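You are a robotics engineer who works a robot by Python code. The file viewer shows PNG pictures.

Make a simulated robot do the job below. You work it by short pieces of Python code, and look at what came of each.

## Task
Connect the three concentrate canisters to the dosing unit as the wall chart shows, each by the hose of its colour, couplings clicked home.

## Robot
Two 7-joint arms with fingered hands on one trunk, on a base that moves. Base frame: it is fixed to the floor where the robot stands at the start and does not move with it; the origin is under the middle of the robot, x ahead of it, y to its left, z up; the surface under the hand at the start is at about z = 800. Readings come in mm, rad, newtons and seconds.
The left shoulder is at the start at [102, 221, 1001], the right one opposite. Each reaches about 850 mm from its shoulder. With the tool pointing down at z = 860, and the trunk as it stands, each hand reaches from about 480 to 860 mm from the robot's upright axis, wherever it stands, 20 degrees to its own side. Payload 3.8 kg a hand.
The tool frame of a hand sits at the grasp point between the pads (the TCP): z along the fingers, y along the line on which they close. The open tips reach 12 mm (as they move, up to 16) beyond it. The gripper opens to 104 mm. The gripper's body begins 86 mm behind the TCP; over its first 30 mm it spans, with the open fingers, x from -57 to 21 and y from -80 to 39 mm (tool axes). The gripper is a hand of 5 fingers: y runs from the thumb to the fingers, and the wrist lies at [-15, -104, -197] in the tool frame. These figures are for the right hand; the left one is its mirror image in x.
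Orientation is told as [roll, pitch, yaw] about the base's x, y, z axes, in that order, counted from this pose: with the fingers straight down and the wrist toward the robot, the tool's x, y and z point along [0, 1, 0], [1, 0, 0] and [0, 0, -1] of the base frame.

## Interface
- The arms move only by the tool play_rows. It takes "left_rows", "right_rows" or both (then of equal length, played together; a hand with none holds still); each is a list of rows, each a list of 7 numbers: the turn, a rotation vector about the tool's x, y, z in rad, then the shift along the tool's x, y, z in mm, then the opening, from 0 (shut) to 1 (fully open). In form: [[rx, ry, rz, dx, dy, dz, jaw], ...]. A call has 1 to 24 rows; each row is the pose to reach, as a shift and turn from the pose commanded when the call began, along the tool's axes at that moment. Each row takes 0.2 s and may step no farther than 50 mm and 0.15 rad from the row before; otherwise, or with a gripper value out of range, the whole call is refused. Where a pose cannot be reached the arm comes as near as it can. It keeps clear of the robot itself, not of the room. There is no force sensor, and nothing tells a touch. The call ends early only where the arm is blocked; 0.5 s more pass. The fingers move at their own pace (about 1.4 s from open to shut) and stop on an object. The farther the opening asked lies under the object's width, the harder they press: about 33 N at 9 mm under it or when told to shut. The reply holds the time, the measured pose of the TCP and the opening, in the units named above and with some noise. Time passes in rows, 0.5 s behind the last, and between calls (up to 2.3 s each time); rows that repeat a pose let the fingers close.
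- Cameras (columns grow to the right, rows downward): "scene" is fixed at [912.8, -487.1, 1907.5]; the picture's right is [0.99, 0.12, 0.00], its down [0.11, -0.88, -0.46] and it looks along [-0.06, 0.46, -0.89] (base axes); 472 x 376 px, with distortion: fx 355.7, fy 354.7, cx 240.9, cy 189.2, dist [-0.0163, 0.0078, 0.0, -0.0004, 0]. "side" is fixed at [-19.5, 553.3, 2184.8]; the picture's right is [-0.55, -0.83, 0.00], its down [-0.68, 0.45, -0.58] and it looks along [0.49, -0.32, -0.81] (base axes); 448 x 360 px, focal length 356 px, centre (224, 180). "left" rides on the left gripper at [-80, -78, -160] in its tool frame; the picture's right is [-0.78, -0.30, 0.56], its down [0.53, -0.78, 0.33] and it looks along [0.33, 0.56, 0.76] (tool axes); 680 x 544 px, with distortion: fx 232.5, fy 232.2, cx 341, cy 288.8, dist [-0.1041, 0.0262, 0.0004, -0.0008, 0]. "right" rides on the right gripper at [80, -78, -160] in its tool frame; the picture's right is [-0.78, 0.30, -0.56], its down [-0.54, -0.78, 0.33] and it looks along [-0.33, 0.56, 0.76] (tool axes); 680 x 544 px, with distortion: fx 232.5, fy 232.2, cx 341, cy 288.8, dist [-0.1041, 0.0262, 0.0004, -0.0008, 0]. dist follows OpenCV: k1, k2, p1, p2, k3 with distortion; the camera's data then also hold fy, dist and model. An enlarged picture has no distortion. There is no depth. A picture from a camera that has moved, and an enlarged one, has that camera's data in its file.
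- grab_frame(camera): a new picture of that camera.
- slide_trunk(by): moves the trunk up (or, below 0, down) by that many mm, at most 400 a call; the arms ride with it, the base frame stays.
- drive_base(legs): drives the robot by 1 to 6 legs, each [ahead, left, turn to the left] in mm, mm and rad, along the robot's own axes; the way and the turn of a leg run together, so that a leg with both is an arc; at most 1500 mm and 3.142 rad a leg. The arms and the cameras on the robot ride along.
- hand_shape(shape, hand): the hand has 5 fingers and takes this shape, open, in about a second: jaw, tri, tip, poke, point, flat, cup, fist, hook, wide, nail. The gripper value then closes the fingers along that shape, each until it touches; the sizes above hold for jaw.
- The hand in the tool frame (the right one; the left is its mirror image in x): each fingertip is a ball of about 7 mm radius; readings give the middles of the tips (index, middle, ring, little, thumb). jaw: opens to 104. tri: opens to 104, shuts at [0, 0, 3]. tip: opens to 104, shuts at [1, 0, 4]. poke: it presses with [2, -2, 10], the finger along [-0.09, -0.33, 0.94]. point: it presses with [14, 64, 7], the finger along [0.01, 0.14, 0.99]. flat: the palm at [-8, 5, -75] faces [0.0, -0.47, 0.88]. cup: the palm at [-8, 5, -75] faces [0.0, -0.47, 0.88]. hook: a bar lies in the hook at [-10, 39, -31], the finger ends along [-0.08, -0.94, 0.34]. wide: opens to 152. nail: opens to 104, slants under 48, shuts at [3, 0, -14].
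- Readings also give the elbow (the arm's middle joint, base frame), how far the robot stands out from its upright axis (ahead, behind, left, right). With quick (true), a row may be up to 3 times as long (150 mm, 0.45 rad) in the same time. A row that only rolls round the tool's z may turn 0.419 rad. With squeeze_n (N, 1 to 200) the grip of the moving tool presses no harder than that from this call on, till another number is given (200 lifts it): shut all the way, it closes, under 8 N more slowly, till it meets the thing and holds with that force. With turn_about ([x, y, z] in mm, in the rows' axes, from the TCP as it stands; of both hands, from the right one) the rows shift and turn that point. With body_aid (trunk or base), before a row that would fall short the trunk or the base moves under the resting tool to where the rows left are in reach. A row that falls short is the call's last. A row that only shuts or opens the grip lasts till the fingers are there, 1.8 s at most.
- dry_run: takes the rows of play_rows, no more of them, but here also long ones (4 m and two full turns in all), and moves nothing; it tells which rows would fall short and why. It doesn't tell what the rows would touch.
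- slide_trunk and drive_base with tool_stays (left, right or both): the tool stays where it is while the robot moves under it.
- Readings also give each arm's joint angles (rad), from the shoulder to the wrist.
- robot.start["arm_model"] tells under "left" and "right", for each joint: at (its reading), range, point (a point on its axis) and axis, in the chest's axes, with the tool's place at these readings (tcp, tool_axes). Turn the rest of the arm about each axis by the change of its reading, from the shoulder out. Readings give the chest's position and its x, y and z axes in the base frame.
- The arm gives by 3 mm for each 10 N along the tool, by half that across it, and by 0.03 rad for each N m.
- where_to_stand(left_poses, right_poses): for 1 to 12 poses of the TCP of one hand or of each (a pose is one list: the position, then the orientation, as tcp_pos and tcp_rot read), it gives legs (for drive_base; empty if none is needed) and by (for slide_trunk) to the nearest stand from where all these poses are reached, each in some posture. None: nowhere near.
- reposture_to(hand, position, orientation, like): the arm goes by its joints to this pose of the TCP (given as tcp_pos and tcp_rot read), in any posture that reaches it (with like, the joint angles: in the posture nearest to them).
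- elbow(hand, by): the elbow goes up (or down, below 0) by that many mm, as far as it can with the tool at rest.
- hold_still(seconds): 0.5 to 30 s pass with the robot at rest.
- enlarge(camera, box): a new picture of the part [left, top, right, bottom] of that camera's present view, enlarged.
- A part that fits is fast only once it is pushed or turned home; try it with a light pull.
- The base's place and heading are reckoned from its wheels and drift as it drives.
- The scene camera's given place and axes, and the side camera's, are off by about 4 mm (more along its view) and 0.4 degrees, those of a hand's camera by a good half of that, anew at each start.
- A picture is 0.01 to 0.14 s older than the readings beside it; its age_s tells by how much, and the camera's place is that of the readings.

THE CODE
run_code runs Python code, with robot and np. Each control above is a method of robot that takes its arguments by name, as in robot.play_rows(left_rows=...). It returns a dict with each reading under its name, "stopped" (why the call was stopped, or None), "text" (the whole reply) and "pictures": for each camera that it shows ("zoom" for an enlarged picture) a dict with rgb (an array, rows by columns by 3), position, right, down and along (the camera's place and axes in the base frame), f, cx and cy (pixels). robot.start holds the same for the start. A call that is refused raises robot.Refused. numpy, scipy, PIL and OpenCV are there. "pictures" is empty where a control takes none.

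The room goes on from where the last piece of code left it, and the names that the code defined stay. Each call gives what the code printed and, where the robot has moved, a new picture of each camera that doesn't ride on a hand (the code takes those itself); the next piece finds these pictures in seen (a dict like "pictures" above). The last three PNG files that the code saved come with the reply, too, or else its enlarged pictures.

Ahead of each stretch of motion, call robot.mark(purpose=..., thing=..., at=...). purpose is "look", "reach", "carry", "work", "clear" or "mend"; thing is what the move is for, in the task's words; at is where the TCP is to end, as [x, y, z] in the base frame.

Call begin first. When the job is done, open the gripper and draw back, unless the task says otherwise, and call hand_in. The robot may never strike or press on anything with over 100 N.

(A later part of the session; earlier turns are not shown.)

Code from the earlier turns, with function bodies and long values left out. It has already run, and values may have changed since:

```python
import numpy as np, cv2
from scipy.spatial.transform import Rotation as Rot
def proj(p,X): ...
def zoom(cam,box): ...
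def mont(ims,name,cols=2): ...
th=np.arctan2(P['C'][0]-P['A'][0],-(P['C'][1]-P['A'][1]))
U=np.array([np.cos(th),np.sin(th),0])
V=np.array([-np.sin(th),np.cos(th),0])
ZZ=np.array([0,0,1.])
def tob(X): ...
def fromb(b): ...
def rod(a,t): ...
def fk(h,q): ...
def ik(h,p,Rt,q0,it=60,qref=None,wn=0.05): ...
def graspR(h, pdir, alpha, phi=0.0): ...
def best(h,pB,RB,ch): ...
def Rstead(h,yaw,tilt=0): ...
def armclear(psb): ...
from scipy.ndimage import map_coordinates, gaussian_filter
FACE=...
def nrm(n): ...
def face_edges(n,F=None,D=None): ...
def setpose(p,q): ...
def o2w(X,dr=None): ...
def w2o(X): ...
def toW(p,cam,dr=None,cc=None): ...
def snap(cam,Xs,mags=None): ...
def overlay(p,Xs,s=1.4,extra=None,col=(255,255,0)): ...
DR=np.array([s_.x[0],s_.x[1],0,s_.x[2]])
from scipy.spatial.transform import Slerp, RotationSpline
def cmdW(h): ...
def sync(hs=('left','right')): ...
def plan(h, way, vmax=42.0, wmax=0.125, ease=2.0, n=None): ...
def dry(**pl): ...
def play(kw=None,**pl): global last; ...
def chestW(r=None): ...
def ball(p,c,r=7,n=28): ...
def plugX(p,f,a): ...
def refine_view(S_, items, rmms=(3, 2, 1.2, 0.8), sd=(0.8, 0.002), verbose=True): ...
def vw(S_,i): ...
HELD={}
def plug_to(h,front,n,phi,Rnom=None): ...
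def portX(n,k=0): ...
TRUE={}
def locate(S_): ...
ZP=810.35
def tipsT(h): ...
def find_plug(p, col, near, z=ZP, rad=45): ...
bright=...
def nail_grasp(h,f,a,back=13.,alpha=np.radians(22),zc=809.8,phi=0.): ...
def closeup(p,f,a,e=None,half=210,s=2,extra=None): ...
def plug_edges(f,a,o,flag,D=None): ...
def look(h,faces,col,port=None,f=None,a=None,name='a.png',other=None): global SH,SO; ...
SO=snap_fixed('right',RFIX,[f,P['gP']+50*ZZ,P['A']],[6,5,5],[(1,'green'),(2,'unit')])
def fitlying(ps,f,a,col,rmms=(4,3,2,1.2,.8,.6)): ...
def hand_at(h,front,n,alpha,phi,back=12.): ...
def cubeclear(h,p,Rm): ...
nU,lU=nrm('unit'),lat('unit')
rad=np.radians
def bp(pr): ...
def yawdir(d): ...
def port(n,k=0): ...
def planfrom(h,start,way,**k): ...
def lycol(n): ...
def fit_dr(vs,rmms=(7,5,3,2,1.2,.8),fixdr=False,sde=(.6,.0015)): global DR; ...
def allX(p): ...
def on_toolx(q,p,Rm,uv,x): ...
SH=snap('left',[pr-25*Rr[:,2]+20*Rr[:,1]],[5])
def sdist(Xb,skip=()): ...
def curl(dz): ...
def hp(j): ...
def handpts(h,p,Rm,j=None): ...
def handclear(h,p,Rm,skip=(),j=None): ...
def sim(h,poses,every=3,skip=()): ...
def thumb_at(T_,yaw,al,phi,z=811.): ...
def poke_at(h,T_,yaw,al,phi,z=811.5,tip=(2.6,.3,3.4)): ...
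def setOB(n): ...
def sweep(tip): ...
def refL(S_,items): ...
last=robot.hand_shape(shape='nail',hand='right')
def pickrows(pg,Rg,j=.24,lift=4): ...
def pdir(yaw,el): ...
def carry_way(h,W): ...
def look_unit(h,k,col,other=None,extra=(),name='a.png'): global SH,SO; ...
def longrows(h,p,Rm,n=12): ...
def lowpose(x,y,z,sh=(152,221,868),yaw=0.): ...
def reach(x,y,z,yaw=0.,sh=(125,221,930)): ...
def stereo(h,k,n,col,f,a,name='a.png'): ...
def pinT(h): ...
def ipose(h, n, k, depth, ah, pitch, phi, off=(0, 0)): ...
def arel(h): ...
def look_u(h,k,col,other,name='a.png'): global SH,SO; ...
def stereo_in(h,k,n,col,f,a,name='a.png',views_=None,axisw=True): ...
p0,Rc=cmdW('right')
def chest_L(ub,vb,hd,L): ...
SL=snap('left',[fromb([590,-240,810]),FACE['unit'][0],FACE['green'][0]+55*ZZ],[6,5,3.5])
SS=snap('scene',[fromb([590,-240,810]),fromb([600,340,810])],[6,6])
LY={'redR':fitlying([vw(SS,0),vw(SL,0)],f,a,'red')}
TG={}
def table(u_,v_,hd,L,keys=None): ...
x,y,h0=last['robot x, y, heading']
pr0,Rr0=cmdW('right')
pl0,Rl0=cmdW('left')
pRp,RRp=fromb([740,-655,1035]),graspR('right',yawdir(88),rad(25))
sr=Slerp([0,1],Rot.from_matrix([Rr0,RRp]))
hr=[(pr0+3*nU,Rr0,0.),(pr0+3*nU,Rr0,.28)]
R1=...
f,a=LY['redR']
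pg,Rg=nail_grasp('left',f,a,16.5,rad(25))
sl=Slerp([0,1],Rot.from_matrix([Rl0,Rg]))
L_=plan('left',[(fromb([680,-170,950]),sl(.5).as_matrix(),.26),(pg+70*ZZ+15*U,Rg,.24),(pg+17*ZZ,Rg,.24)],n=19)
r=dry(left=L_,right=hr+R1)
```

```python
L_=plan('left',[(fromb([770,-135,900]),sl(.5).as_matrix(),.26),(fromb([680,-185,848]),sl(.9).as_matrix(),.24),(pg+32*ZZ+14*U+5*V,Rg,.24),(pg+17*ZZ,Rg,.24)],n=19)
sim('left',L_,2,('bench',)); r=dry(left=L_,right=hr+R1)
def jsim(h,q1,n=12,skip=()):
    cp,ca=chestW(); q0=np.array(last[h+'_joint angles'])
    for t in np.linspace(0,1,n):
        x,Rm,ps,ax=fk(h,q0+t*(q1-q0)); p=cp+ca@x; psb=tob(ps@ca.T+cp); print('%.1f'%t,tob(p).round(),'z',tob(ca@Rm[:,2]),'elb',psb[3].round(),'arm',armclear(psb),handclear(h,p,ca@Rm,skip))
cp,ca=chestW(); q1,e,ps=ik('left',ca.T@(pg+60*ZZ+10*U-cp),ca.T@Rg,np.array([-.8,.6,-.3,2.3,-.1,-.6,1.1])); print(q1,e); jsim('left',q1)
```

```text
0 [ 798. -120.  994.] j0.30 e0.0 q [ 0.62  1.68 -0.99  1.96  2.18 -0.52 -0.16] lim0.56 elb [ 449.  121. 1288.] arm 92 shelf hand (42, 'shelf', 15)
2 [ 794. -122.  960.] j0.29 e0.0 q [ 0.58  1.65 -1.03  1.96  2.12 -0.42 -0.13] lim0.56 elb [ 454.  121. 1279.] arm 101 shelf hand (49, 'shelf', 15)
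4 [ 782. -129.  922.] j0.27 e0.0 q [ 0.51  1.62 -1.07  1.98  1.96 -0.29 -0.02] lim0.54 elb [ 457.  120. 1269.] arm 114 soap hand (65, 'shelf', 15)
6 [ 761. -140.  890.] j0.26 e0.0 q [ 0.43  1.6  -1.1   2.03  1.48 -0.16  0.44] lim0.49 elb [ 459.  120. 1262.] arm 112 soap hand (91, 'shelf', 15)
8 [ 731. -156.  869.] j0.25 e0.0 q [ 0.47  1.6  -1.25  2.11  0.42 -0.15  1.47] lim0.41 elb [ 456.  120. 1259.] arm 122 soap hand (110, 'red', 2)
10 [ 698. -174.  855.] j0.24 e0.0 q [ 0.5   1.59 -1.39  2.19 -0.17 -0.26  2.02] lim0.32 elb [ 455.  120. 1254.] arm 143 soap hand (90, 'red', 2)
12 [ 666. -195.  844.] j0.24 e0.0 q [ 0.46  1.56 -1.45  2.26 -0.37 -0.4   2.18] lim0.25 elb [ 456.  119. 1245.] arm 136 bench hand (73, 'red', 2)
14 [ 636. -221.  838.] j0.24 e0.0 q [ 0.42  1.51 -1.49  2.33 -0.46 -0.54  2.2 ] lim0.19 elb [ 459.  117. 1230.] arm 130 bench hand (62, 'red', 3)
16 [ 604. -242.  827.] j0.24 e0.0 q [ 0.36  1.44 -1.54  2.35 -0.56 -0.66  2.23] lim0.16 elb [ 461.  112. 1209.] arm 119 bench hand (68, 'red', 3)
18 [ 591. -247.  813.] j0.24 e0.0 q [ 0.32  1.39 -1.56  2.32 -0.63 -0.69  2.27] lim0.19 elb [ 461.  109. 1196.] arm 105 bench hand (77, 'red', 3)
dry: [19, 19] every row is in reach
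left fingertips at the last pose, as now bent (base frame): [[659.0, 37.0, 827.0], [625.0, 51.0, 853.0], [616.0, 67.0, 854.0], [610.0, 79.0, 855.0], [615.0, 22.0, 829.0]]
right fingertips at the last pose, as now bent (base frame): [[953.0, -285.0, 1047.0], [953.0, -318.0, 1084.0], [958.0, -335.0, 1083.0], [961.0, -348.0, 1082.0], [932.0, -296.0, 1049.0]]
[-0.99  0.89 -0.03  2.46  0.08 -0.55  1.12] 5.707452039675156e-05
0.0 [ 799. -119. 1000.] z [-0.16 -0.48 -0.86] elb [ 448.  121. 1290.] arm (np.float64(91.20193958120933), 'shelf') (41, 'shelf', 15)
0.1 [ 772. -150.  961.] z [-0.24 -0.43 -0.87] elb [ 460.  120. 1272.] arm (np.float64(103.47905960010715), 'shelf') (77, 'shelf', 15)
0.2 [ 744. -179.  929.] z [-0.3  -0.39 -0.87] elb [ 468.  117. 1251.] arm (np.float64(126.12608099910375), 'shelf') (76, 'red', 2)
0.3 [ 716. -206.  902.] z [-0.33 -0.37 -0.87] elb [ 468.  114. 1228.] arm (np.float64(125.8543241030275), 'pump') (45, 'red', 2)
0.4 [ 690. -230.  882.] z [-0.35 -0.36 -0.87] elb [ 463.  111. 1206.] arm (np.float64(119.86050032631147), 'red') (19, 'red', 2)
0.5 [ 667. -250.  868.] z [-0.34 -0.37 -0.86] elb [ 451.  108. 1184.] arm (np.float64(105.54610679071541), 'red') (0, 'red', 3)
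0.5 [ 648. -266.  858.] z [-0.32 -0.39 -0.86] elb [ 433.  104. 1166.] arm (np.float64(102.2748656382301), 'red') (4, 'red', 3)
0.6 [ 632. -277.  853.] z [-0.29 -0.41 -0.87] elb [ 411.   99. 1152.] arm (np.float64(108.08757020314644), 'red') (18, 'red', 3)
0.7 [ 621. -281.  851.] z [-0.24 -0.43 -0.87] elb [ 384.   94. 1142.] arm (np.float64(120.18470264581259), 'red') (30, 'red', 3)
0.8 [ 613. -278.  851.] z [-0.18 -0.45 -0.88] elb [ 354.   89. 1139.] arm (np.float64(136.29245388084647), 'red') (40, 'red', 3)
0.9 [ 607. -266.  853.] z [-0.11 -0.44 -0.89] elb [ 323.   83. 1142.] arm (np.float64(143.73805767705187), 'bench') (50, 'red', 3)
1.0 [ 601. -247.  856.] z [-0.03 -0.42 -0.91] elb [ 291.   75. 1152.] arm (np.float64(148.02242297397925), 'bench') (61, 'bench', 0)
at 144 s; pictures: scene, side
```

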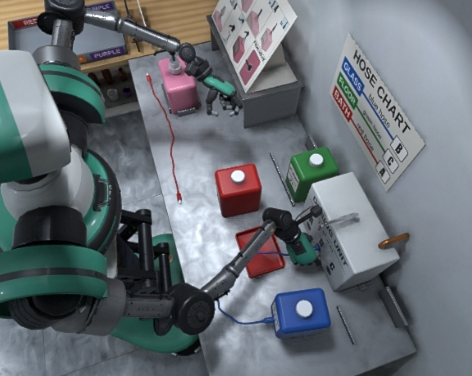

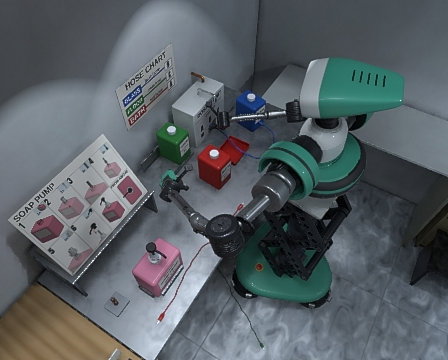

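```python
L_=plan('left',[(fromb([768,-135,900]),graspR('left',yawdir(-102),rad(21)),.26),(fromb([680,-185,850]),graspR('left',yawdir(-97),rad(21)),.24),(pg+33*ZZ+14*U+5*V,Rg,.24),(pg+17*ZZ,Rg,.24)],n=19)
sim('left',L_,4,('bench',))
HELD['left']=(np.array([-17.,-1.3,-8.]),np.array([-.94,0,.34])/np.hypot(.94,.34)); A_=tob(port('unit',1)); PHA=.6
WA=[([600,-330,872],-85,5,.1),([660,-440,900],-50,10,.35),([790,-490,900],-10,10,.55),([870,-495,868],0,8,PHA),(A_+[-30,0,0],0,7,PHA)]
wayA=carry_way('left',WA); chain=L_[1::3]+[L_[-1]]+planfrom('left',L_[-1],wayA+[(*plug_to('left',port('unit',1)+11*nU,pdir(0,12),PHA),0)],n=16)
sim('left',L_+planfrom('left',L_[-1],wayA+[(*plug_to('left',port('unit',1)+11*nU,pdir(0,12),PHA),0)],n=20),3,('bench',)); r1=dry(left=chain); r=dry(left=L_,right=hr+R1)
```

```text
0 [ 798. -120.  994.] j0.30 e0.0 q [ 0.62  1.68 -0.99  1.96  2.17 -0.52 -0.15] lim0.56 elb [ 449.  121. 1288.] arm 92 shelf hand (42, 'shelf', 15)
4 [ 781. -129.  923.] j0.27 e0.0 q [ 0.48  1.63 -1.03  2.02  1.64 -0.3   0.25] lim0.49 elb [ 457.  120. 1272.] arm 121 shelf hand (68, 'shelf', 15)
8 [ 729. -156.  871.] j0.25 e0.0 q [ 0.43  1.6  -1.19  2.16  0.38 -0.26  1.44] lim0.35 elb [ 457.  120. 1260.] arm 139 soap hand (108, 'red', 2)
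12 [ 665. -196.  846.] j0.24 e0.0 q [ 0.37  1.56 -1.33  2.3  -0.25 -0.46  2.01] lim0.22 elb [ 457.  119. 1243.] arm 142 bench hand (71, 'red', 2)
16 [ 604. -243.  828.] j0.24 e0.0 q [ 0.25  1.44 -1.42  2.36 -0.55 -0.66  2.21] lim0.16 elb [ 457.  113. 1208.] arm 120 bench hand (68, 'red', 3)
18 [ 591. -247.  813.] j0.24 e0.0 q [ 0.21  1.39 -1.44  2.32 -0.62 -0.68  2.24] lim0.19 elb [ 456.  109. 1194.] arm 105 bench hand (77, 'red', 3)
0 [ 798. -120.  994.] j0.30 e0.0 q [ 0.62  1.68 -0.99  1.96  2.17 -0.52 -0.15] lim0.56 elb [ 449.  121. 1288.] arm 92 shelf hand (42, 'shelf', 15)
3 [ 788. -125.  941.] j0.28 e0.0 q [ 0.52  1.64 -1.02  2.    1.87 -0.35  0.06] lim0.52 elb [ 455.  121. 1277.] arm 110 shelf hand (58, 'shelf', 15)
6 [ 760. -139.  891.] j0.26 e0.0 q [ 0.44  1.61 -1.09  2.09  0.97 -0.25  0.87] lim0.43 elb [ 458.  120. 1264.] arm 131 soap hand (95, 'shelf', 15)
9 [ 713. -165.  863.] j0.25 e0.0 q [ 0.43  1.6  -1.24  2.2   0.16 -0.3   1.65] lim0.31 elb [ 456.  120. 1257.] arm 146 pump hand (98, 'red', 2)
12 [ 665. -196.  846.] j0.24 e0.0 q [ 0.37  1.56 -1.33  2.3  -0.25 -0.46  2.01] lim0.22 elb [ 457.  119. 1243.] arm 142 bench hand (71, 'red', 2)
15 [ 620. -233.  835.] j0.24 e0.0 q [ 0.28  1.47 -1.4   2.36 -0.47 -0.62  2.16] lim0.15 elb [ 458.  115. 1218.] arm 128 bench hand (61, 'red', 3)
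18 [ 591. -247.  813.] j0.24 e0.0 q [ 0.21  1.39 -1.44  2.32 -0.62 -0.68  2.24] lim0.19 elb [ 456.  109. 1194.] arm 105 bench hand (77, 'red', 3)
21 [ 598. -314.  856.] j0.02 e0.0 q [ 0.3   1.2  -1.41  2.47 -0.24 -1.03  2.03] lim0.04 elb [ 475.   86. 1146.] arm 149 red hand (59, 'red', 3)
24 [ 621. -389.  878.] j0.00 e0.0 q [ 0.33  0.82 -1.31  2.4  -0.09 -1.41  2.17] lim0.11 elb [ 498.   16. 1065.] arm 130 red hand (35, 'red', 3)
27 [ 658. -441.  885.] j0.00 e0.0 q [ 0.34  0.53 -1.2   2.23 -0.04 -1.61  2.35] lim0.29 elb [ 506.  -58. 1022.] arm 104 red hand (26, 'red', 3)
30 [ 718. -477.  886.] j0.00 e0.0 q [ 0.37  0.28 -1.08  1.98 -0.05 -1.69  2.55] lim0.31 elb [ 514. -127. 1005.] arm 84 red hand (29, 'red', 12)
33 [ 805. -498.  878.] j0.00 e0.0 q [ 0.47  0.06 -0.93  1.63 -0.03 -1.66  2.7 ] lim0.30 elb [ 538. -191. 1014.] arm 70 red hand (42, 'red', 12)
36 [ 917. -501.  839.] j0.00 e0.0 q [ 0.7  -0.1  -0.8   1.02  0.04 -1.38  2.67] lim0.30 elb [ 587. -245. 1059.] arm 31 red hand (20, 'tray', 11)
37 [ 947. -501.  838.] j0.00 e0.0 q [ 0.76 -0.14 -0.8   0.88  0.02 -1.27  2.68] lim0.27 elb [ 598. -255. 1073.] arm 30 redcap hand (4, 'unit', 2)
38 [ 957. -501.  838.] j0.00 e0.0 q [ 0.79 -0.15 -0.8   0.83  0.01 -1.22  2.68] lim0.25 elb [ 601. -259. 1078.] arm 30 redcap hand (-6, 'unit', 2)
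dry: [23] left hand would fall short: row 20, 21, 22, 23 (row 20: the arm would meet the other arm; short by 12.0 mm and 0.017 rad; the last pose is in reach with the trunk moved by -100.0 mm; with body_aid the robot looks for a place from which the rows are in reach)
left fingertips at the last pose, as now bent (base frame): [[1064.0, -30.0, 838.0], [1039.0, -48.0, 871.0], [1024.0, -57.0, 870.0], [1011.0, -62.0, 870.0], [1073.0, -67.0, 864.0]]
dry: [19, 19] every row is in reach
left fingertips at the last pose, as now bent (base frame): [[659.0, 37.0, 827.0], [625.0, 51.0, 853.0], [616.0, 67.0, 854.0], [610.0, 79.0, 855.0], [615.0, 22.0, 829.0]]
right fingertips at the last pose, as now bent (base frame): [[953.0, -285.0, 1047.0], [953.0, -318.0, 1084.0], [958.0, -335.0, 1083.0], [961.0, -348.0, 1082.0], [932.0, -296.0, 1049.0]]
at 144 s; pictures: scene, side
```

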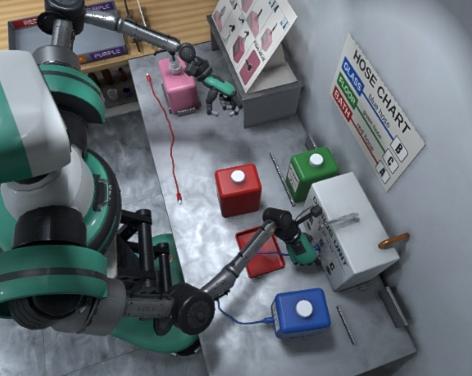

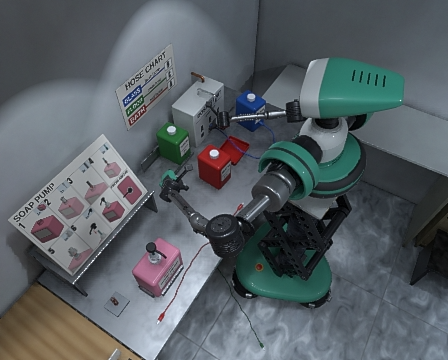

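```python
robot.mark(purpose='reach',thing='red hose coupling (the right hand lets go of the blue one)',at=[float(a_) for a_ in w2o(pg)])
r=play(dict(squeeze_n=5),left=L_,right=hr+R1); print(r['left_fingertips']); sync(['right'])
f,a=LY['redR']
SL=snap('left',[f-5*a,FACE['red'][0]+55*ZZ,FACE['blue'][0]+55*ZZ],[6,2.5,5]); SR=snap('right',[port('unit',0)-10*nU,FACE['green'][0]+55*ZZ,f,port('unit',1)],[6,5,6,3.5])
refL(SL,[(0,'redR'),(1,'red'),(2,'blue')]); locate(SL); refine_view(SR,[(3,'unit'),(1,'green')])
T_=tipsT('left'); b=np.cross(ZZ,a); print('tips s,lat,z',((T_-f)@np.stack([a,b,ZZ],1))[[0,4]])
mont([overlay(bright(vw(S_,i),1.3),np.vstack([plugX(vw(S_,i),f,a),face_edges('red')[0],face_edges('unit')[0]]+[ball(vw(S_,i),t) for t in T_[[0,4]]]),s) for S_,i,s in((SL,0,1.1),(SL,-1,1.1),(SR,0,1.1),(SR,-1,1.1))],'a.png')
```

```text
left t 148.3 bench [ 589.33 -247.83  813.97] err [-2.11 -0.82  1.06] rot err mrad [ 0.95 -5.09 -1.9 ] w 25.6 q [0.19, 1.393, -1.424, 2.318, -0.634, -0.681, 2.25] elbow [ 449.09  112.31 1197.27]
right t 148.3 bench [ 736.66 -657.3  1034.37] err [-3.34 -2.3  -0.63] rot err mrad [-2.57 -6.91  0.28] w 28.9 q [0.614, 1.525, -0.791, 2.229, 1.307, -0.668, 0.805] elbow [ 342.13 -898.05 1255.87]
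chest [459.9, -206.3, 1275.0] [0.9554, 0.2933, -0.0334] ["left joints allow a turn about the tool's z of: [0.524, -2.269]", "right joints allow a turn about the tool's z of: [2.269, -3.491]"]
[[-3.1, 19.1, -14.1], [9.5, -3.8, -47.3], [25.1, -6.9, -55.3], [36.6, -8.2, -61.9], [-2.7, -20.6, -14.7]]
DR [ 1.44  0.47 -0.13  5.53] [('redR', 66, 0.4), ('red', 80, 0.9), ('blue', 33, 0.2)]
   left [-3.33 -0.52 -0.64] [-0.21  4.65  0.39]
left located [ 591.11 -245.87  814.56] vs cmd [-0.33  1.15  1.66] mrad [-1.5  -2.44 -5.4 ] vs reading [1.79 1.96 0.6 ]
right view shift [-0.67  1.26 -0.33] mrad [ 0.01 -1.11 -0.71] n 171 med px 0.10
tips s,lat,z [[-16.41  19.17  18.35]
 [-17.24 -20.53  18.62]]
at 148 s; pictures: scene, side, a.png
```

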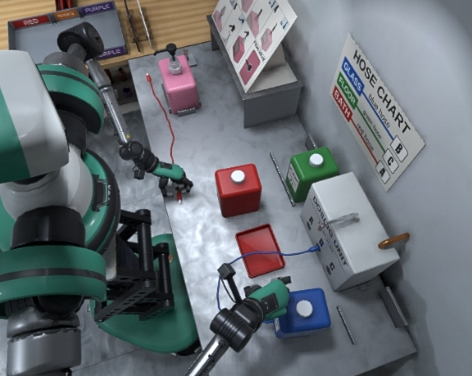

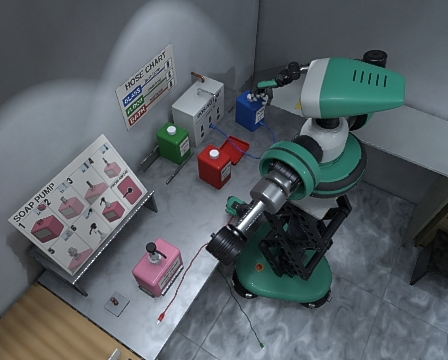

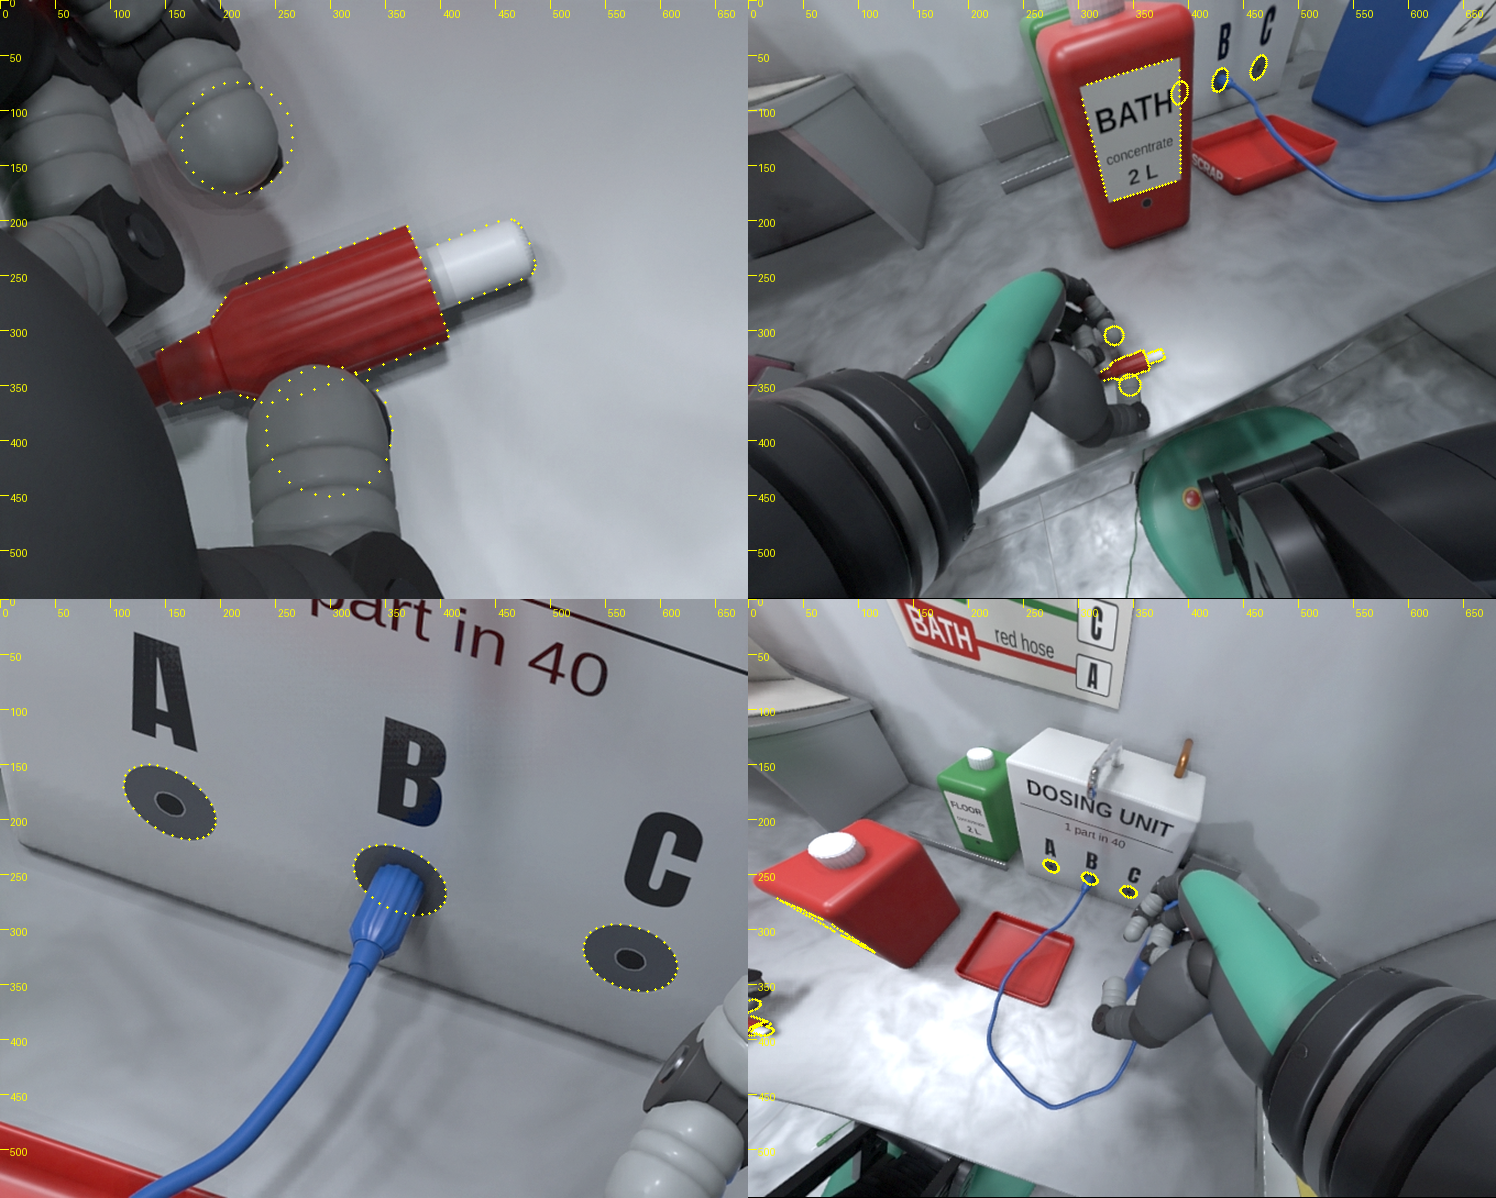

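```python
pg,Rg=nail_grasp('left',f,a,16,rad(25)); pg=pg+.3*ZZ
r=play(dict(squeeze_n=5),left=pickrows(pg,Rg)); print(r['left_fingertips'])
f,a=look('left',[(FACE['red'][0]+55*ZZ,2.5,'red'),(FACE['blue'][0]+55*ZZ,5,'blue')],'red',f=f+32*ZZ,a=a,other='scene')
```

```text
left t 151.4 bench [ 591.38 -248.88  828.07] err [-0.03 -1.37 -0.14] rot err mrad [-0.67  0.05  3.09] w 9.5 q [0.192, 1.424, -1.407, 2.37, -0.586, -0.693, 2.217] elbow [ 451.66  110.25 1203.87]
chest [459.8, -206.4, 1275.0] [0.9554, 0.2933, -0.0334] ["left joints allow a turn about the tool's z of: [0.524, -2.094]"]
[[-4.1, 10.3, -13.1], [8.3, -3.5, -56.7], [24.4, -5.6, -63.1], [36.0, -5.9, -69.3], [-2.4, -13.3, -15.1]]
left view shift [-0.35  2.39 -0.35] mrad [-0.08  1.35  1.02] n 119 med px 0.10
left located [ 590.72 -247.06  828.83] vs cmd [-0.68  0.45  0.62] mrad [-0.3   0.25  0.15] vs reading [-0.65  1.82  0.76]
   scores [(55.5, 2.6), (55.5, 2.7), (55.5, 2.6)]
held: front [-17.22  -2.46  -7.11] axis [-0.92 -0.03  0.38] alpha 22.4 axis at x=0 [ -1.92 -14.2 ]
   plug [ 587.32 -259.43  842.55] [-0.1  -0.99  0.05]
at 152 s; pictures: scene, side, a.png
```

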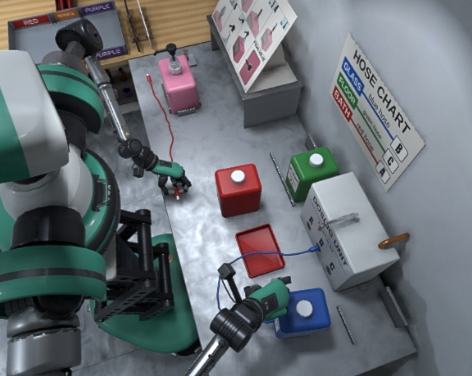

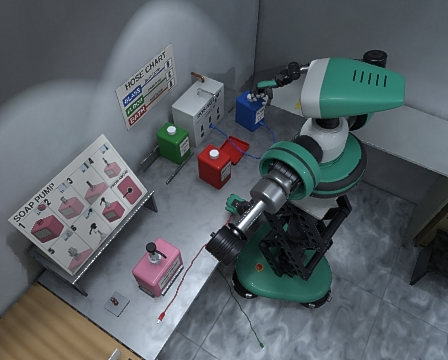

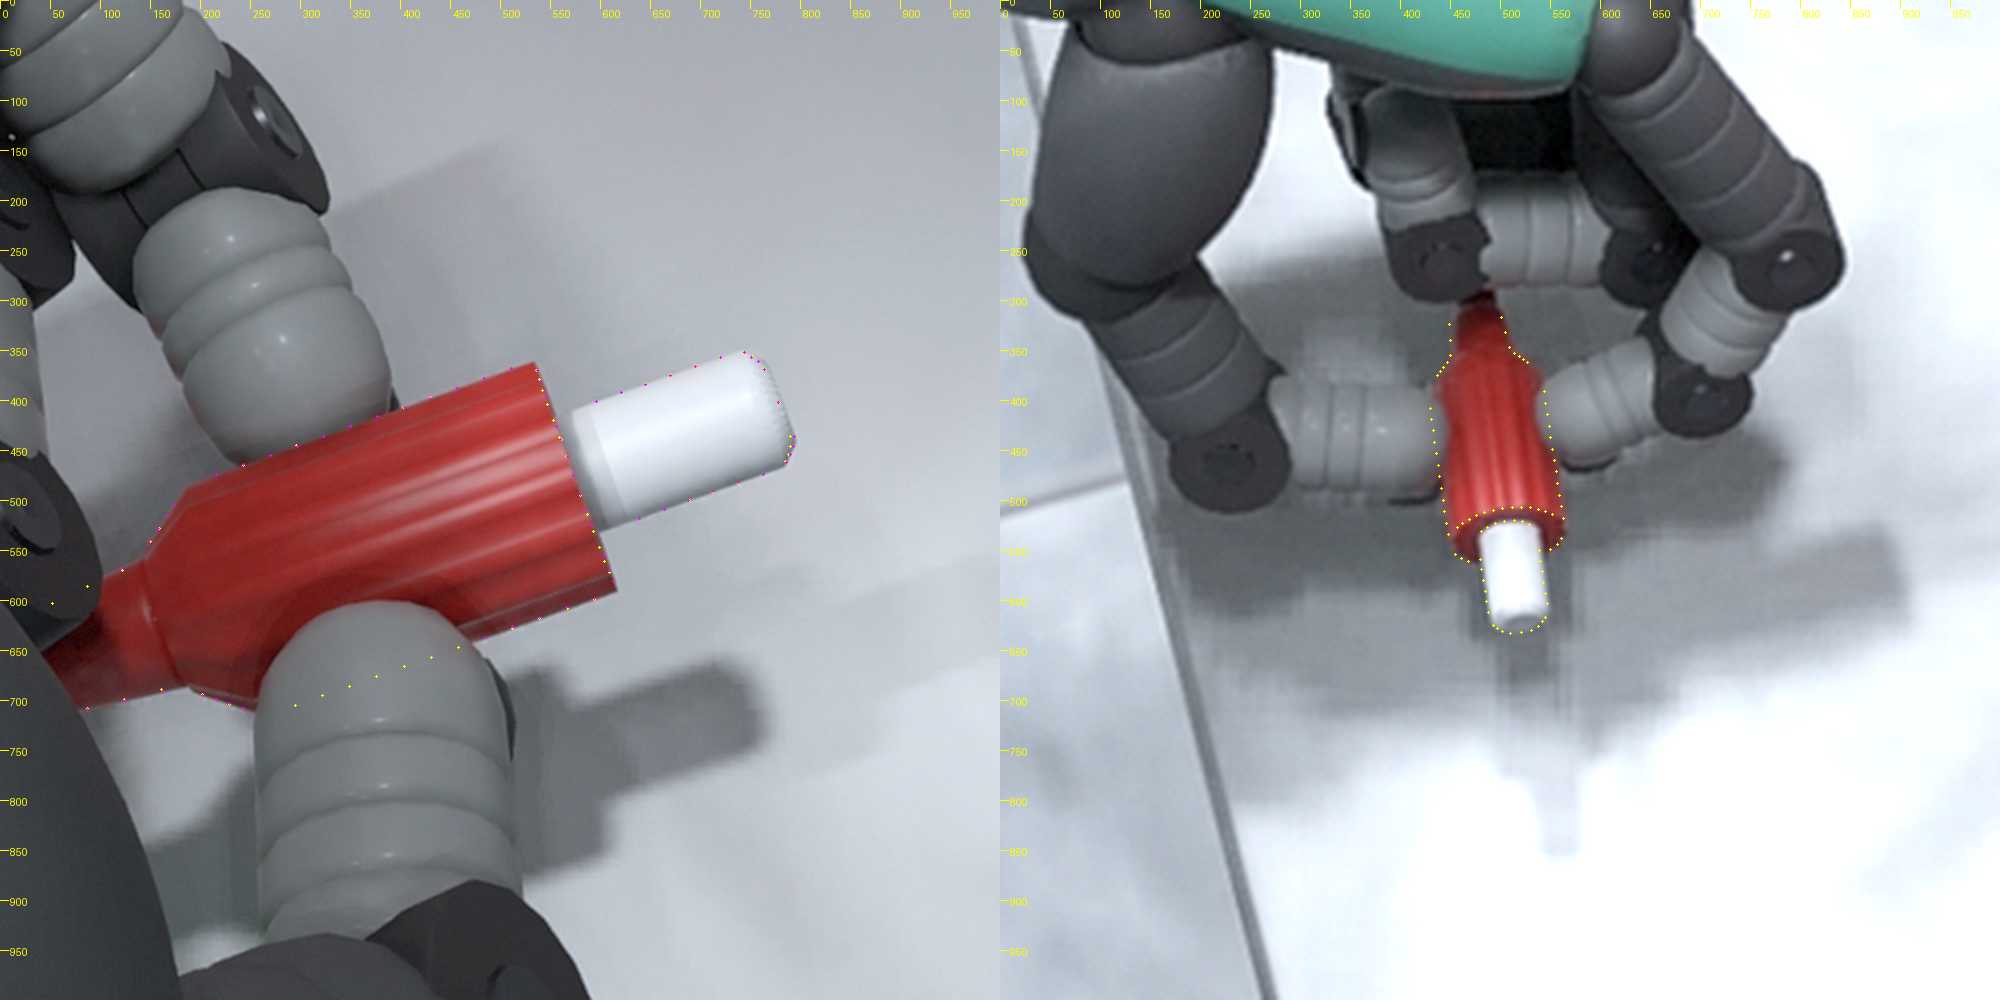

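```python
WA=[([598,-335,872],-87,5,.1),([655,-455,900],-50,10,.35),([790,-502,902],-10,10,.55),([868,-497,870],0,7,PHA)]
tg=ipose('left','unit',1,-22,27,27-arel('left')+3,PHA)
wayA=carry_way('left',WA)+[tg]; pl=plan('left',wayA,vmax=34,ease=2.5); sim('left',pl,3,('bench',)); r=dry(left=pl); r1=dry(left=plan('left',wayA+[ipose('left','unit',1,25,32,0,PHA)],vmax=44))
if 'every row' in r['text'] and 'every row' in r1['text']:
    robot.mark(purpose='carry',thing='red hose coupling to port A',at=[float(a_) for a_ in w2o(tg[0])])
    r=play(left=pl); print(r['left_fingertips'])
    f,a=look_u('left',1,'red','right'); f,a=stereo('left',1,'unit','red',f,a)
```

```text
0 [ 591. -253.  831.] j0.00 e0.0 q [ 0.2   1.42 -1.4   2.38 -0.55 -0.71  2.2 ] lim0.13 elb [ 453.  110. 1203.] arm 124 bench hand (79, 'red', 3)
3 [ 600. -333.  860.] j0.00 e0.0 q [ 0.28  1.14 -1.36  2.46 -0.22 -1.05  2.06] lim0.06 elb [ 473.   77. 1132.] arm 146 red hand (57, 'red', 3)
6 [ 623. -410.  879.] j0.00 e0.0 q [ 0.29  0.74 -1.28  2.36 -0.13 -1.44  2.22] lim0.16 elb [ 489.   -4. 1048.] arm 130 red hand (38, 'red', 3)
9 [ 662. -462.  886.] j0.00 e0.0 q [ 0.29  0.43 -1.18  2.16 -0.12 -1.64  2.41] lim0.35 elb [ 493.  -85. 1009.] arm 112 red hand (40, 'red', 12)
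12 [ 733. -498.  887.] j0.00 e0.0 q [ 0.35  0.16 -1.04  1.87 -0.13 -1.7   2.6 ] lim0.31 elb [ 506. -161. 1000.] arm 94 red hand (48, 'red', 13)
15 [ 822. -504.  873.] j0.00 e0.0 q [ 0.46 -0.01 -0.87  1.52 -0.1  -1.63  2.73] lim0.28 elb [ 533. -213. 1016.] arm 67 red hand (42, 'tray', 9)
18 [ 902. -503.  840.] j0.00 e0.0 q [ 0.66 -0.15 -0.74  1.04 -0.02 -1.44  2.73] lim0.25 elb [ 575. -256. 1055.] arm 37 red hand (15, 'tray', 9)
19 [ 909. -503.  837.] j0.00 e0.0 q [ 0.69 -0.16 -0.73  0.99 -0.01 -1.42  2.72] lim0.24 elb [ 579. -260. 1061.] arm 37 red hand (16, 'tray', 11)
dry: [20] every row is in reach
left fingertips at the last pose, as now bent (base frame): [[1026.0, -60.0, 841.0], [995.0, -66.0, 877.0], [980.0, -77.0, 878.0], [970.0, -83.0, 878.0], [1033.0, -78.0, 856.0]]
dry: [19] every row is in reach
left fingertips at the last pose, as now bent (base frame): [[1067.0, -38.0, 844.0], [1035.0, -47.0, 878.0], [1020.0, -59.0, 877.0], [1010.0, -65.0, 877.0], [1074.0, -57.0, 859.0]]
left t 156.3 bench [ 908.95 -503.82  835.87] err [ 0.3  -1.06 -1.54] rot err mrad [ 0.59 -0.48  3.12] w 9.5 q [0.798, -0.073, -0.974, 0.972, 0.223, -1.405, 2.855] elbow [ 604.19 -241.55 1077.07]
chest [460.0, -206.4, 1275.1] [0.9554, 0.2933, -0.0335] ["left joints allow a turn about the tool's z of: [3.142, -0.873]"]
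[[-4.1, 10.3, -13.1], [7.9, -2.7, -57.7], [24.9, -4.9, -64.0], [36.0, -5.9, -69.3], [-2.4, -13.3, -15.1]]
left view shift [-0.82  1.07  1.29] mrad [-0.86  0.16 -0.47] n 111 med px 0.08
left located [ 909.3  -501.26  836.73] vs cmd [ 0.66  1.5  -0.67] mrad [2.2  1.54 2.66] vs reading [0.35 2.56 0.86]
if not slipped:   front vs port (in,left,up) [-35.13   0.    -2.87] tip [-21.18   0.67  -1.96] yaw 2.7 elev 3.7
right view shift [-0.21  1.23 -0.39] mrad [ 0.2  -1.58 -0.53] n 73 med px 0.10
plug fit n [62, 31] med 0.37 sd [0.07 0.07 0.22 0.25 0.54]
held: front [-16.18  -3.01  -4.79] axis [-0.89 -0.06  0.44] alpha 26.3 axis at x=0 [ -1.88 -12.82]
   front vs port (in,left,up) [-34.98  -1.88  -4.66] tip [-20.99  -2.14  -4.29] yaw -1.1 elev 1.5
at 158 s; pictures: scene, side, a.png
```

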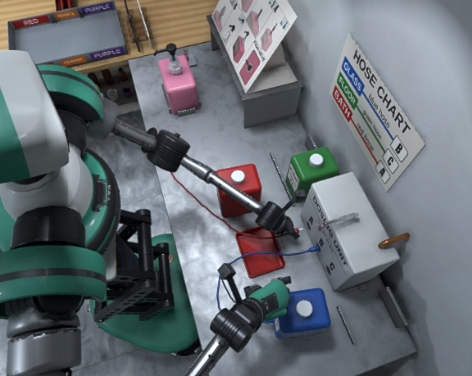

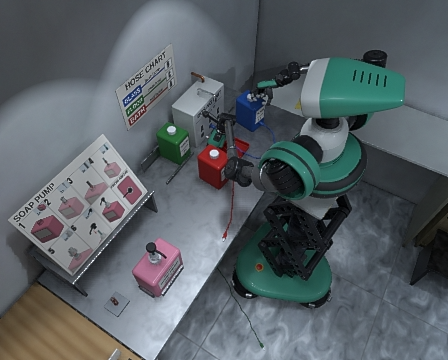

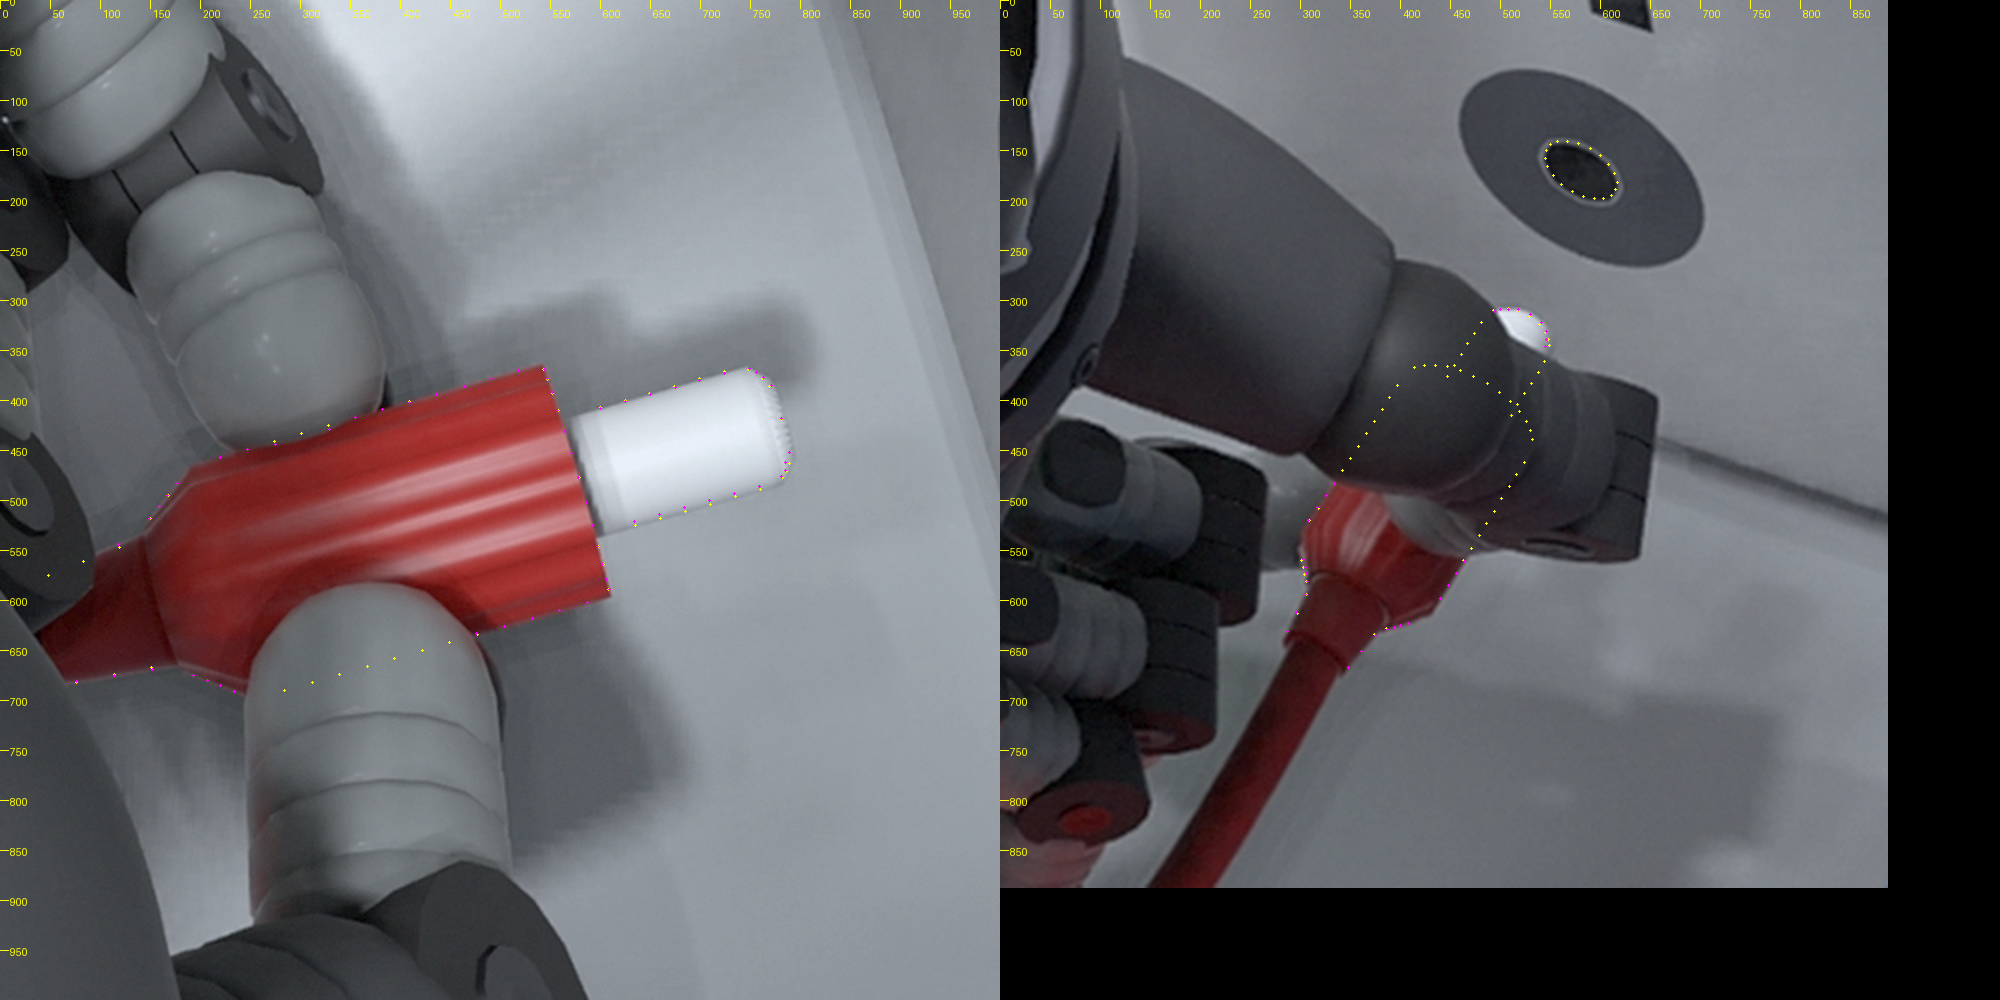

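```python
tg=ipose('left','unit',1,-4,28.5,28.5-arel('left'),PHA); print(cubeclear('left',*tg[:2]),cubeclear('left',*ipose('left','unit',1,4.5,28.5,2,PHA)[:2]),cubeclear('left',*ipose('left','unit',1,19,31,0,PHA)[:2]))
r=play(left=plan('left',[tg],vmax=12))
f,a=look_u('left',1,'red','right'); f,a=stereo('left',1,'unit','red',f,a)
```

```text
(np.float64(16.22592563333698), 'unit') (np.float64(7.768263474160049), 'unit') (np.float64(2.6477685306214087), 'unit')
left t 161.6 bench [ 926.33 -500.45  839.97] err [-0.19 -0.32 -0.94] rot err mrad [ 1.73  3.17 -3.87] w 8.7 q [0.904, -0.073, -1.086, 0.876, 0.356, -1.368, 2.92] elbow [ 623.22 -245.87 1097.17]
chest [460.1, -205.7, 1275.1] [0.9554, 0.2933, -0.0341] ["left joints allow a turn about the tool's z of: [3.142, -0.873]"]
left view shift [-0.62  2.31  0.52] mrad [-0.2   0.04 -0.58] n 114 med px 0.06
left located [ 926.26 -498.84  841.35] vs cmd [-0.26  1.3   0.44] mrad [ 1.79  2.72 -2.1 ] vs reading [-0.07  1.61  1.38]
if not slipped:   front vs port (in,left,up) [-18.21   0.96  -0.01] tip [-4.22  1.22  0.38] yaw 1.1 elev 1.6
right view shift [-0.18  1.08 -0.26] mrad [ 0.23 -1.68 -1.3 ] n 64 med px 0.11
plug fit n [60, 31] med 0.38 sd [0.07 0.09 0.35 0.27 0.82]
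held: front [-14.04  -3.64  -1.67] axis [-0.85 -0.06  0.53] alpha 31.8 axis at x=0 [ -2.73 -10.38]
   front vs port (in,left,up) [-18.58  -1.7   -2.75] tip [-4.6  -2.1  -3.51] yaw -1.6 elev -3.1
at 162 s; pictures: scene, side, a.png
```

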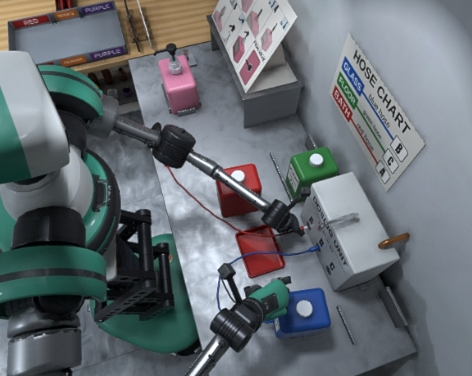

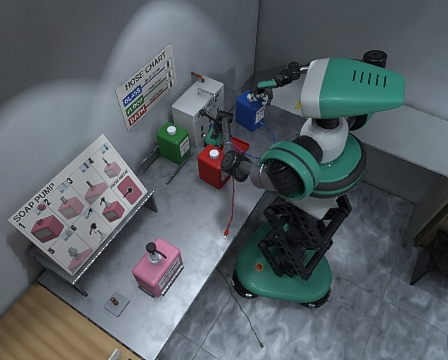

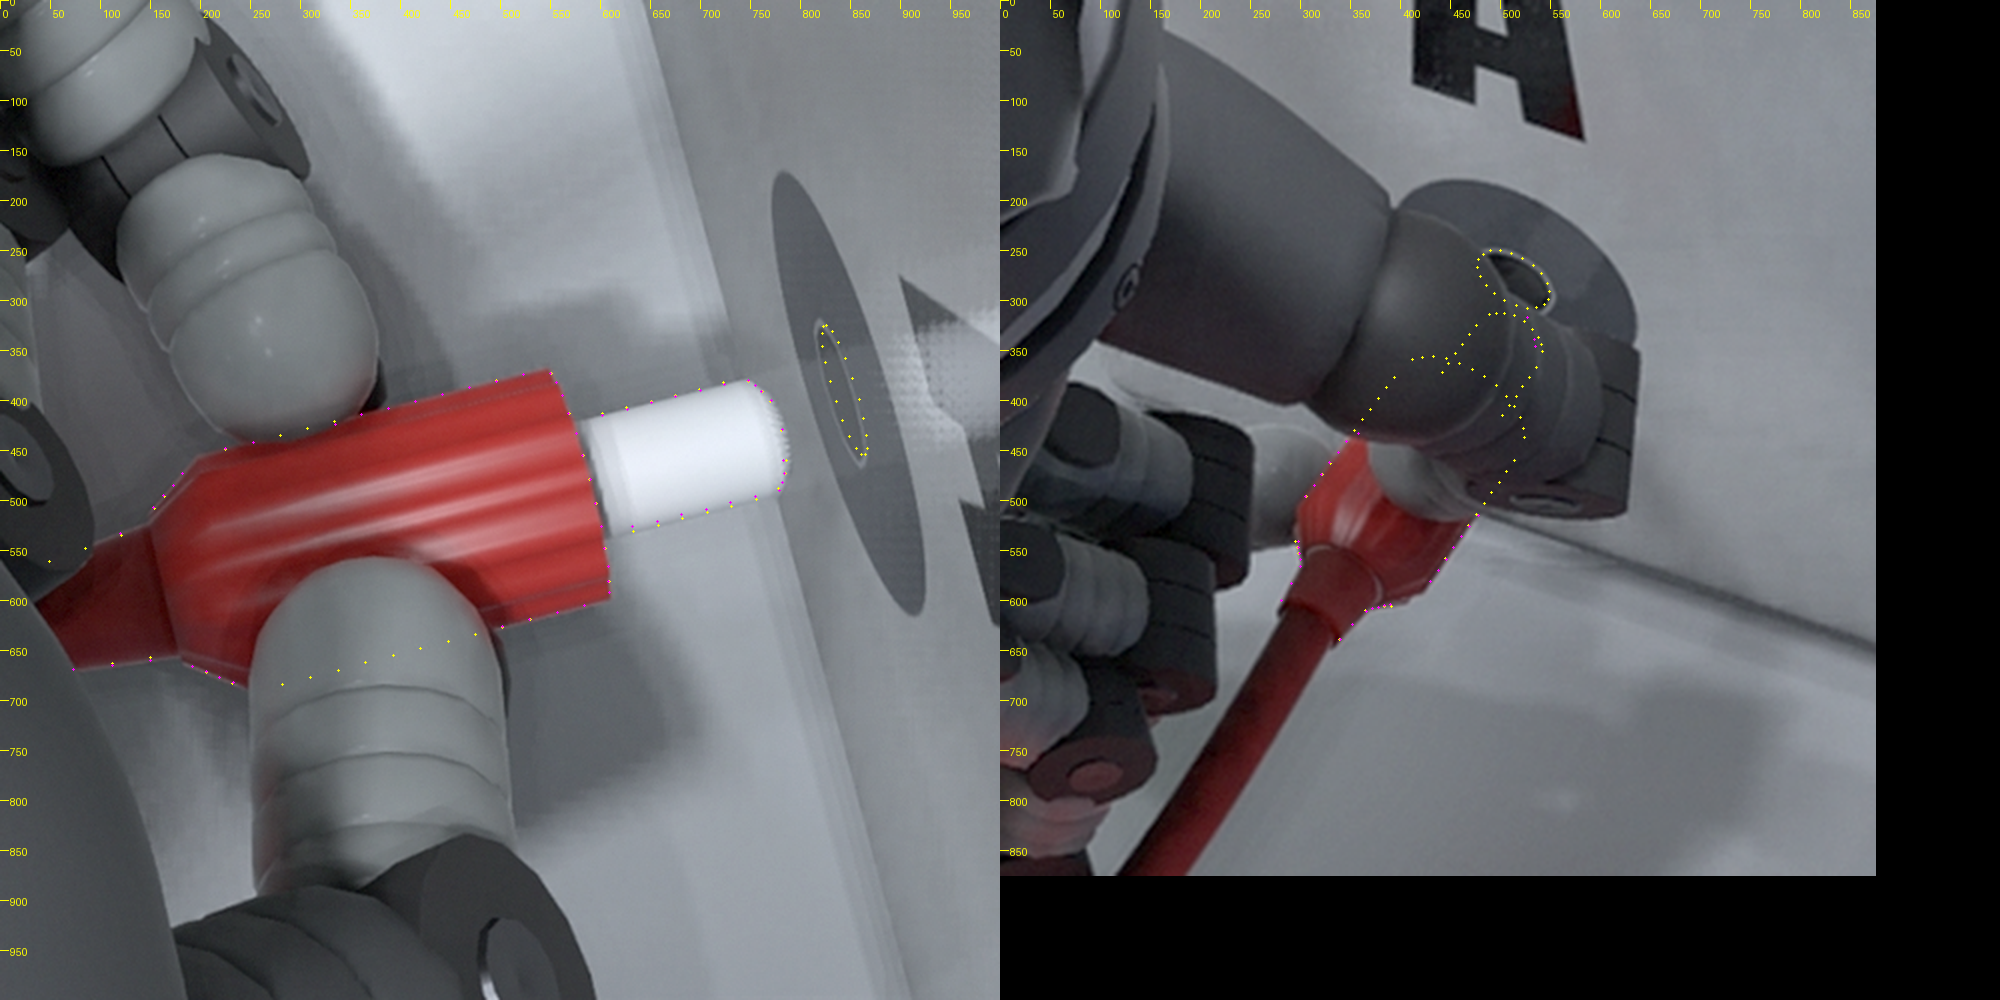

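```python
f1,a1=HELD['left']; f0_,a0_=np.array([-16.18,-3.01,-4.79]),np.array([-.895,-.06,.443]); pT,RT=TRUE['left']
def cpose(c):
    aa=a1+c*(a1-a0_); return f1+c*(f1-f0_),aa/np.linalg.norm(aa)
pw=toW(SH['full'],'left'); u,v=proj(pw,pT+RT@f1); l,t=int(round(u-56)),int(round(v-45))
z=zoom('left',[l,t,l+113,t+90]); p=setpose(z,SH['pose']); rgb=z['rgb'].astype(np.float32); mn=rgb.min(2); rd=rgb[...,0]-rgb[...,1]; sc=[]; cs=np.arange(-.4,2.6,.08)
for c in cs:
    ff,aa=cpose(c); X,T_,B,K=plug_edges(pT+RT@ff,RT@aa,p['position'],False); s=0
    for img,m,w in((mn,K==1,1.5),(rd,K==0,1.)):
        i_=proj(p,X[m]+.45*B[m]); o_=proj(p,X[m]-.45*B[m]); s+=w*(map_coordinates(img,[i_[:,1],i_[:,0]],order=1)-map_coordinates(img,[o_[:,1],o_[:,0]],order=1)).mean()
    sc.append(s)
c=cs[int(np.argmax(sc))]; print('c',c,'score',max(sc),np.round(sc[::3]))
if max(sc)>35:
    HELD['left']=cpose(c*1.4+.05); ah=min(max(arel('left'),31),38); pi_=ah-arel('left')
    robot.mark(purpose='work',thing='red hose coupling into port A',at=[float(a_) for a_ in w2o(ipose('left','unit',1,14,ah,0,PHA)[0])])
    pl=[ipose('left','unit',1,d,ah,pi_,PHA) for d in(-3.8,-2,1,3.5,5.5,7)]
    r=play(left=pl); print(r['left_fingertips'],ah,pi_)
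f,a=look_u('left',1,'red','right'); ex=portX('unit',1)
mont([closeup(p,pT+RT@cpose(c)[0],RT@cpose(c)[1],None,250,2),closeup(vw(SH,0),f,a,None,250,2,ex),closeup(vw(SO,0),f,a,None,160,3,ex)],'a.png')
```

```text
c 0.08000000000000007 score 126.22986 [ 52.  81. 126.  83.  54.  46.  35.  28.  25.  19.  14.   6.   2.]
left t 163.6 bench [ 937.12 -499.23  842.57] err [-1.41 -2.16 -1.19] rot err mrad [-6.6  -6.23  2.53] w 8.8 q [0.916, -0.072, -1.136, 0.86, 0.326, -1.325, 3.002] elbow [ 620.61 -246.76 1101.67]
chest [458.3, -206.9, 1276.2] [0.9555, 0.2932, -0.033] ["left joints allow a turn about the tool's z of: [3.491, -0.698]"]
[[-3.0, 11.0, -13.0], [7.9, -2.7, -57.7], [24.9, -4.9, -64.0], [36.0, -5.9, -69.3], [-2.6, -14.2, -14.7]] 32.70541781716929 0.0
left view shift [-0.66  1.77  0.27] mrad [ 0.22  0.13 -0.04] n 116 med px 0.07
left located [ 937.99 -496.53  843.89] vs cmd [-0.54  0.54  0.14] mrad [-6.94 -5.44 -0.96] vs reading [0.87 2.7  1.33]
if not slipped:   front vs port (in,left,up) [-7.58  0.59  0.18] tip [6.42 0.57 0.26] yaw -0.1 elev 0.3
right view shift [-0.11  0.93 -0.24] mrad [ 0.06 -2.09 -1.59] n 60 med px 0.15
at 164 s; pictures: scene, side, a.png
```

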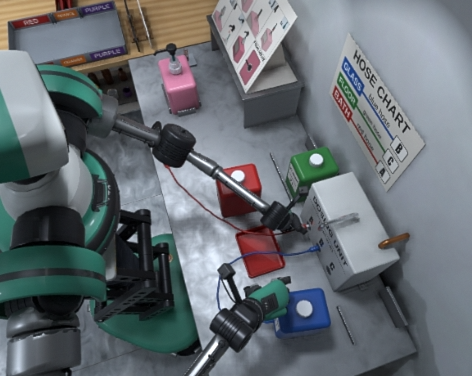

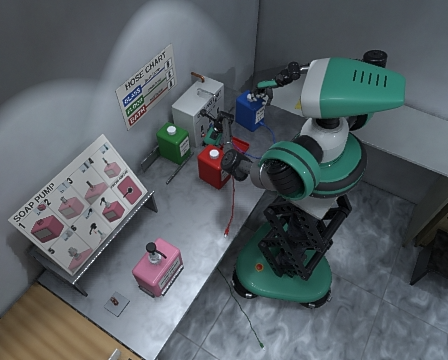

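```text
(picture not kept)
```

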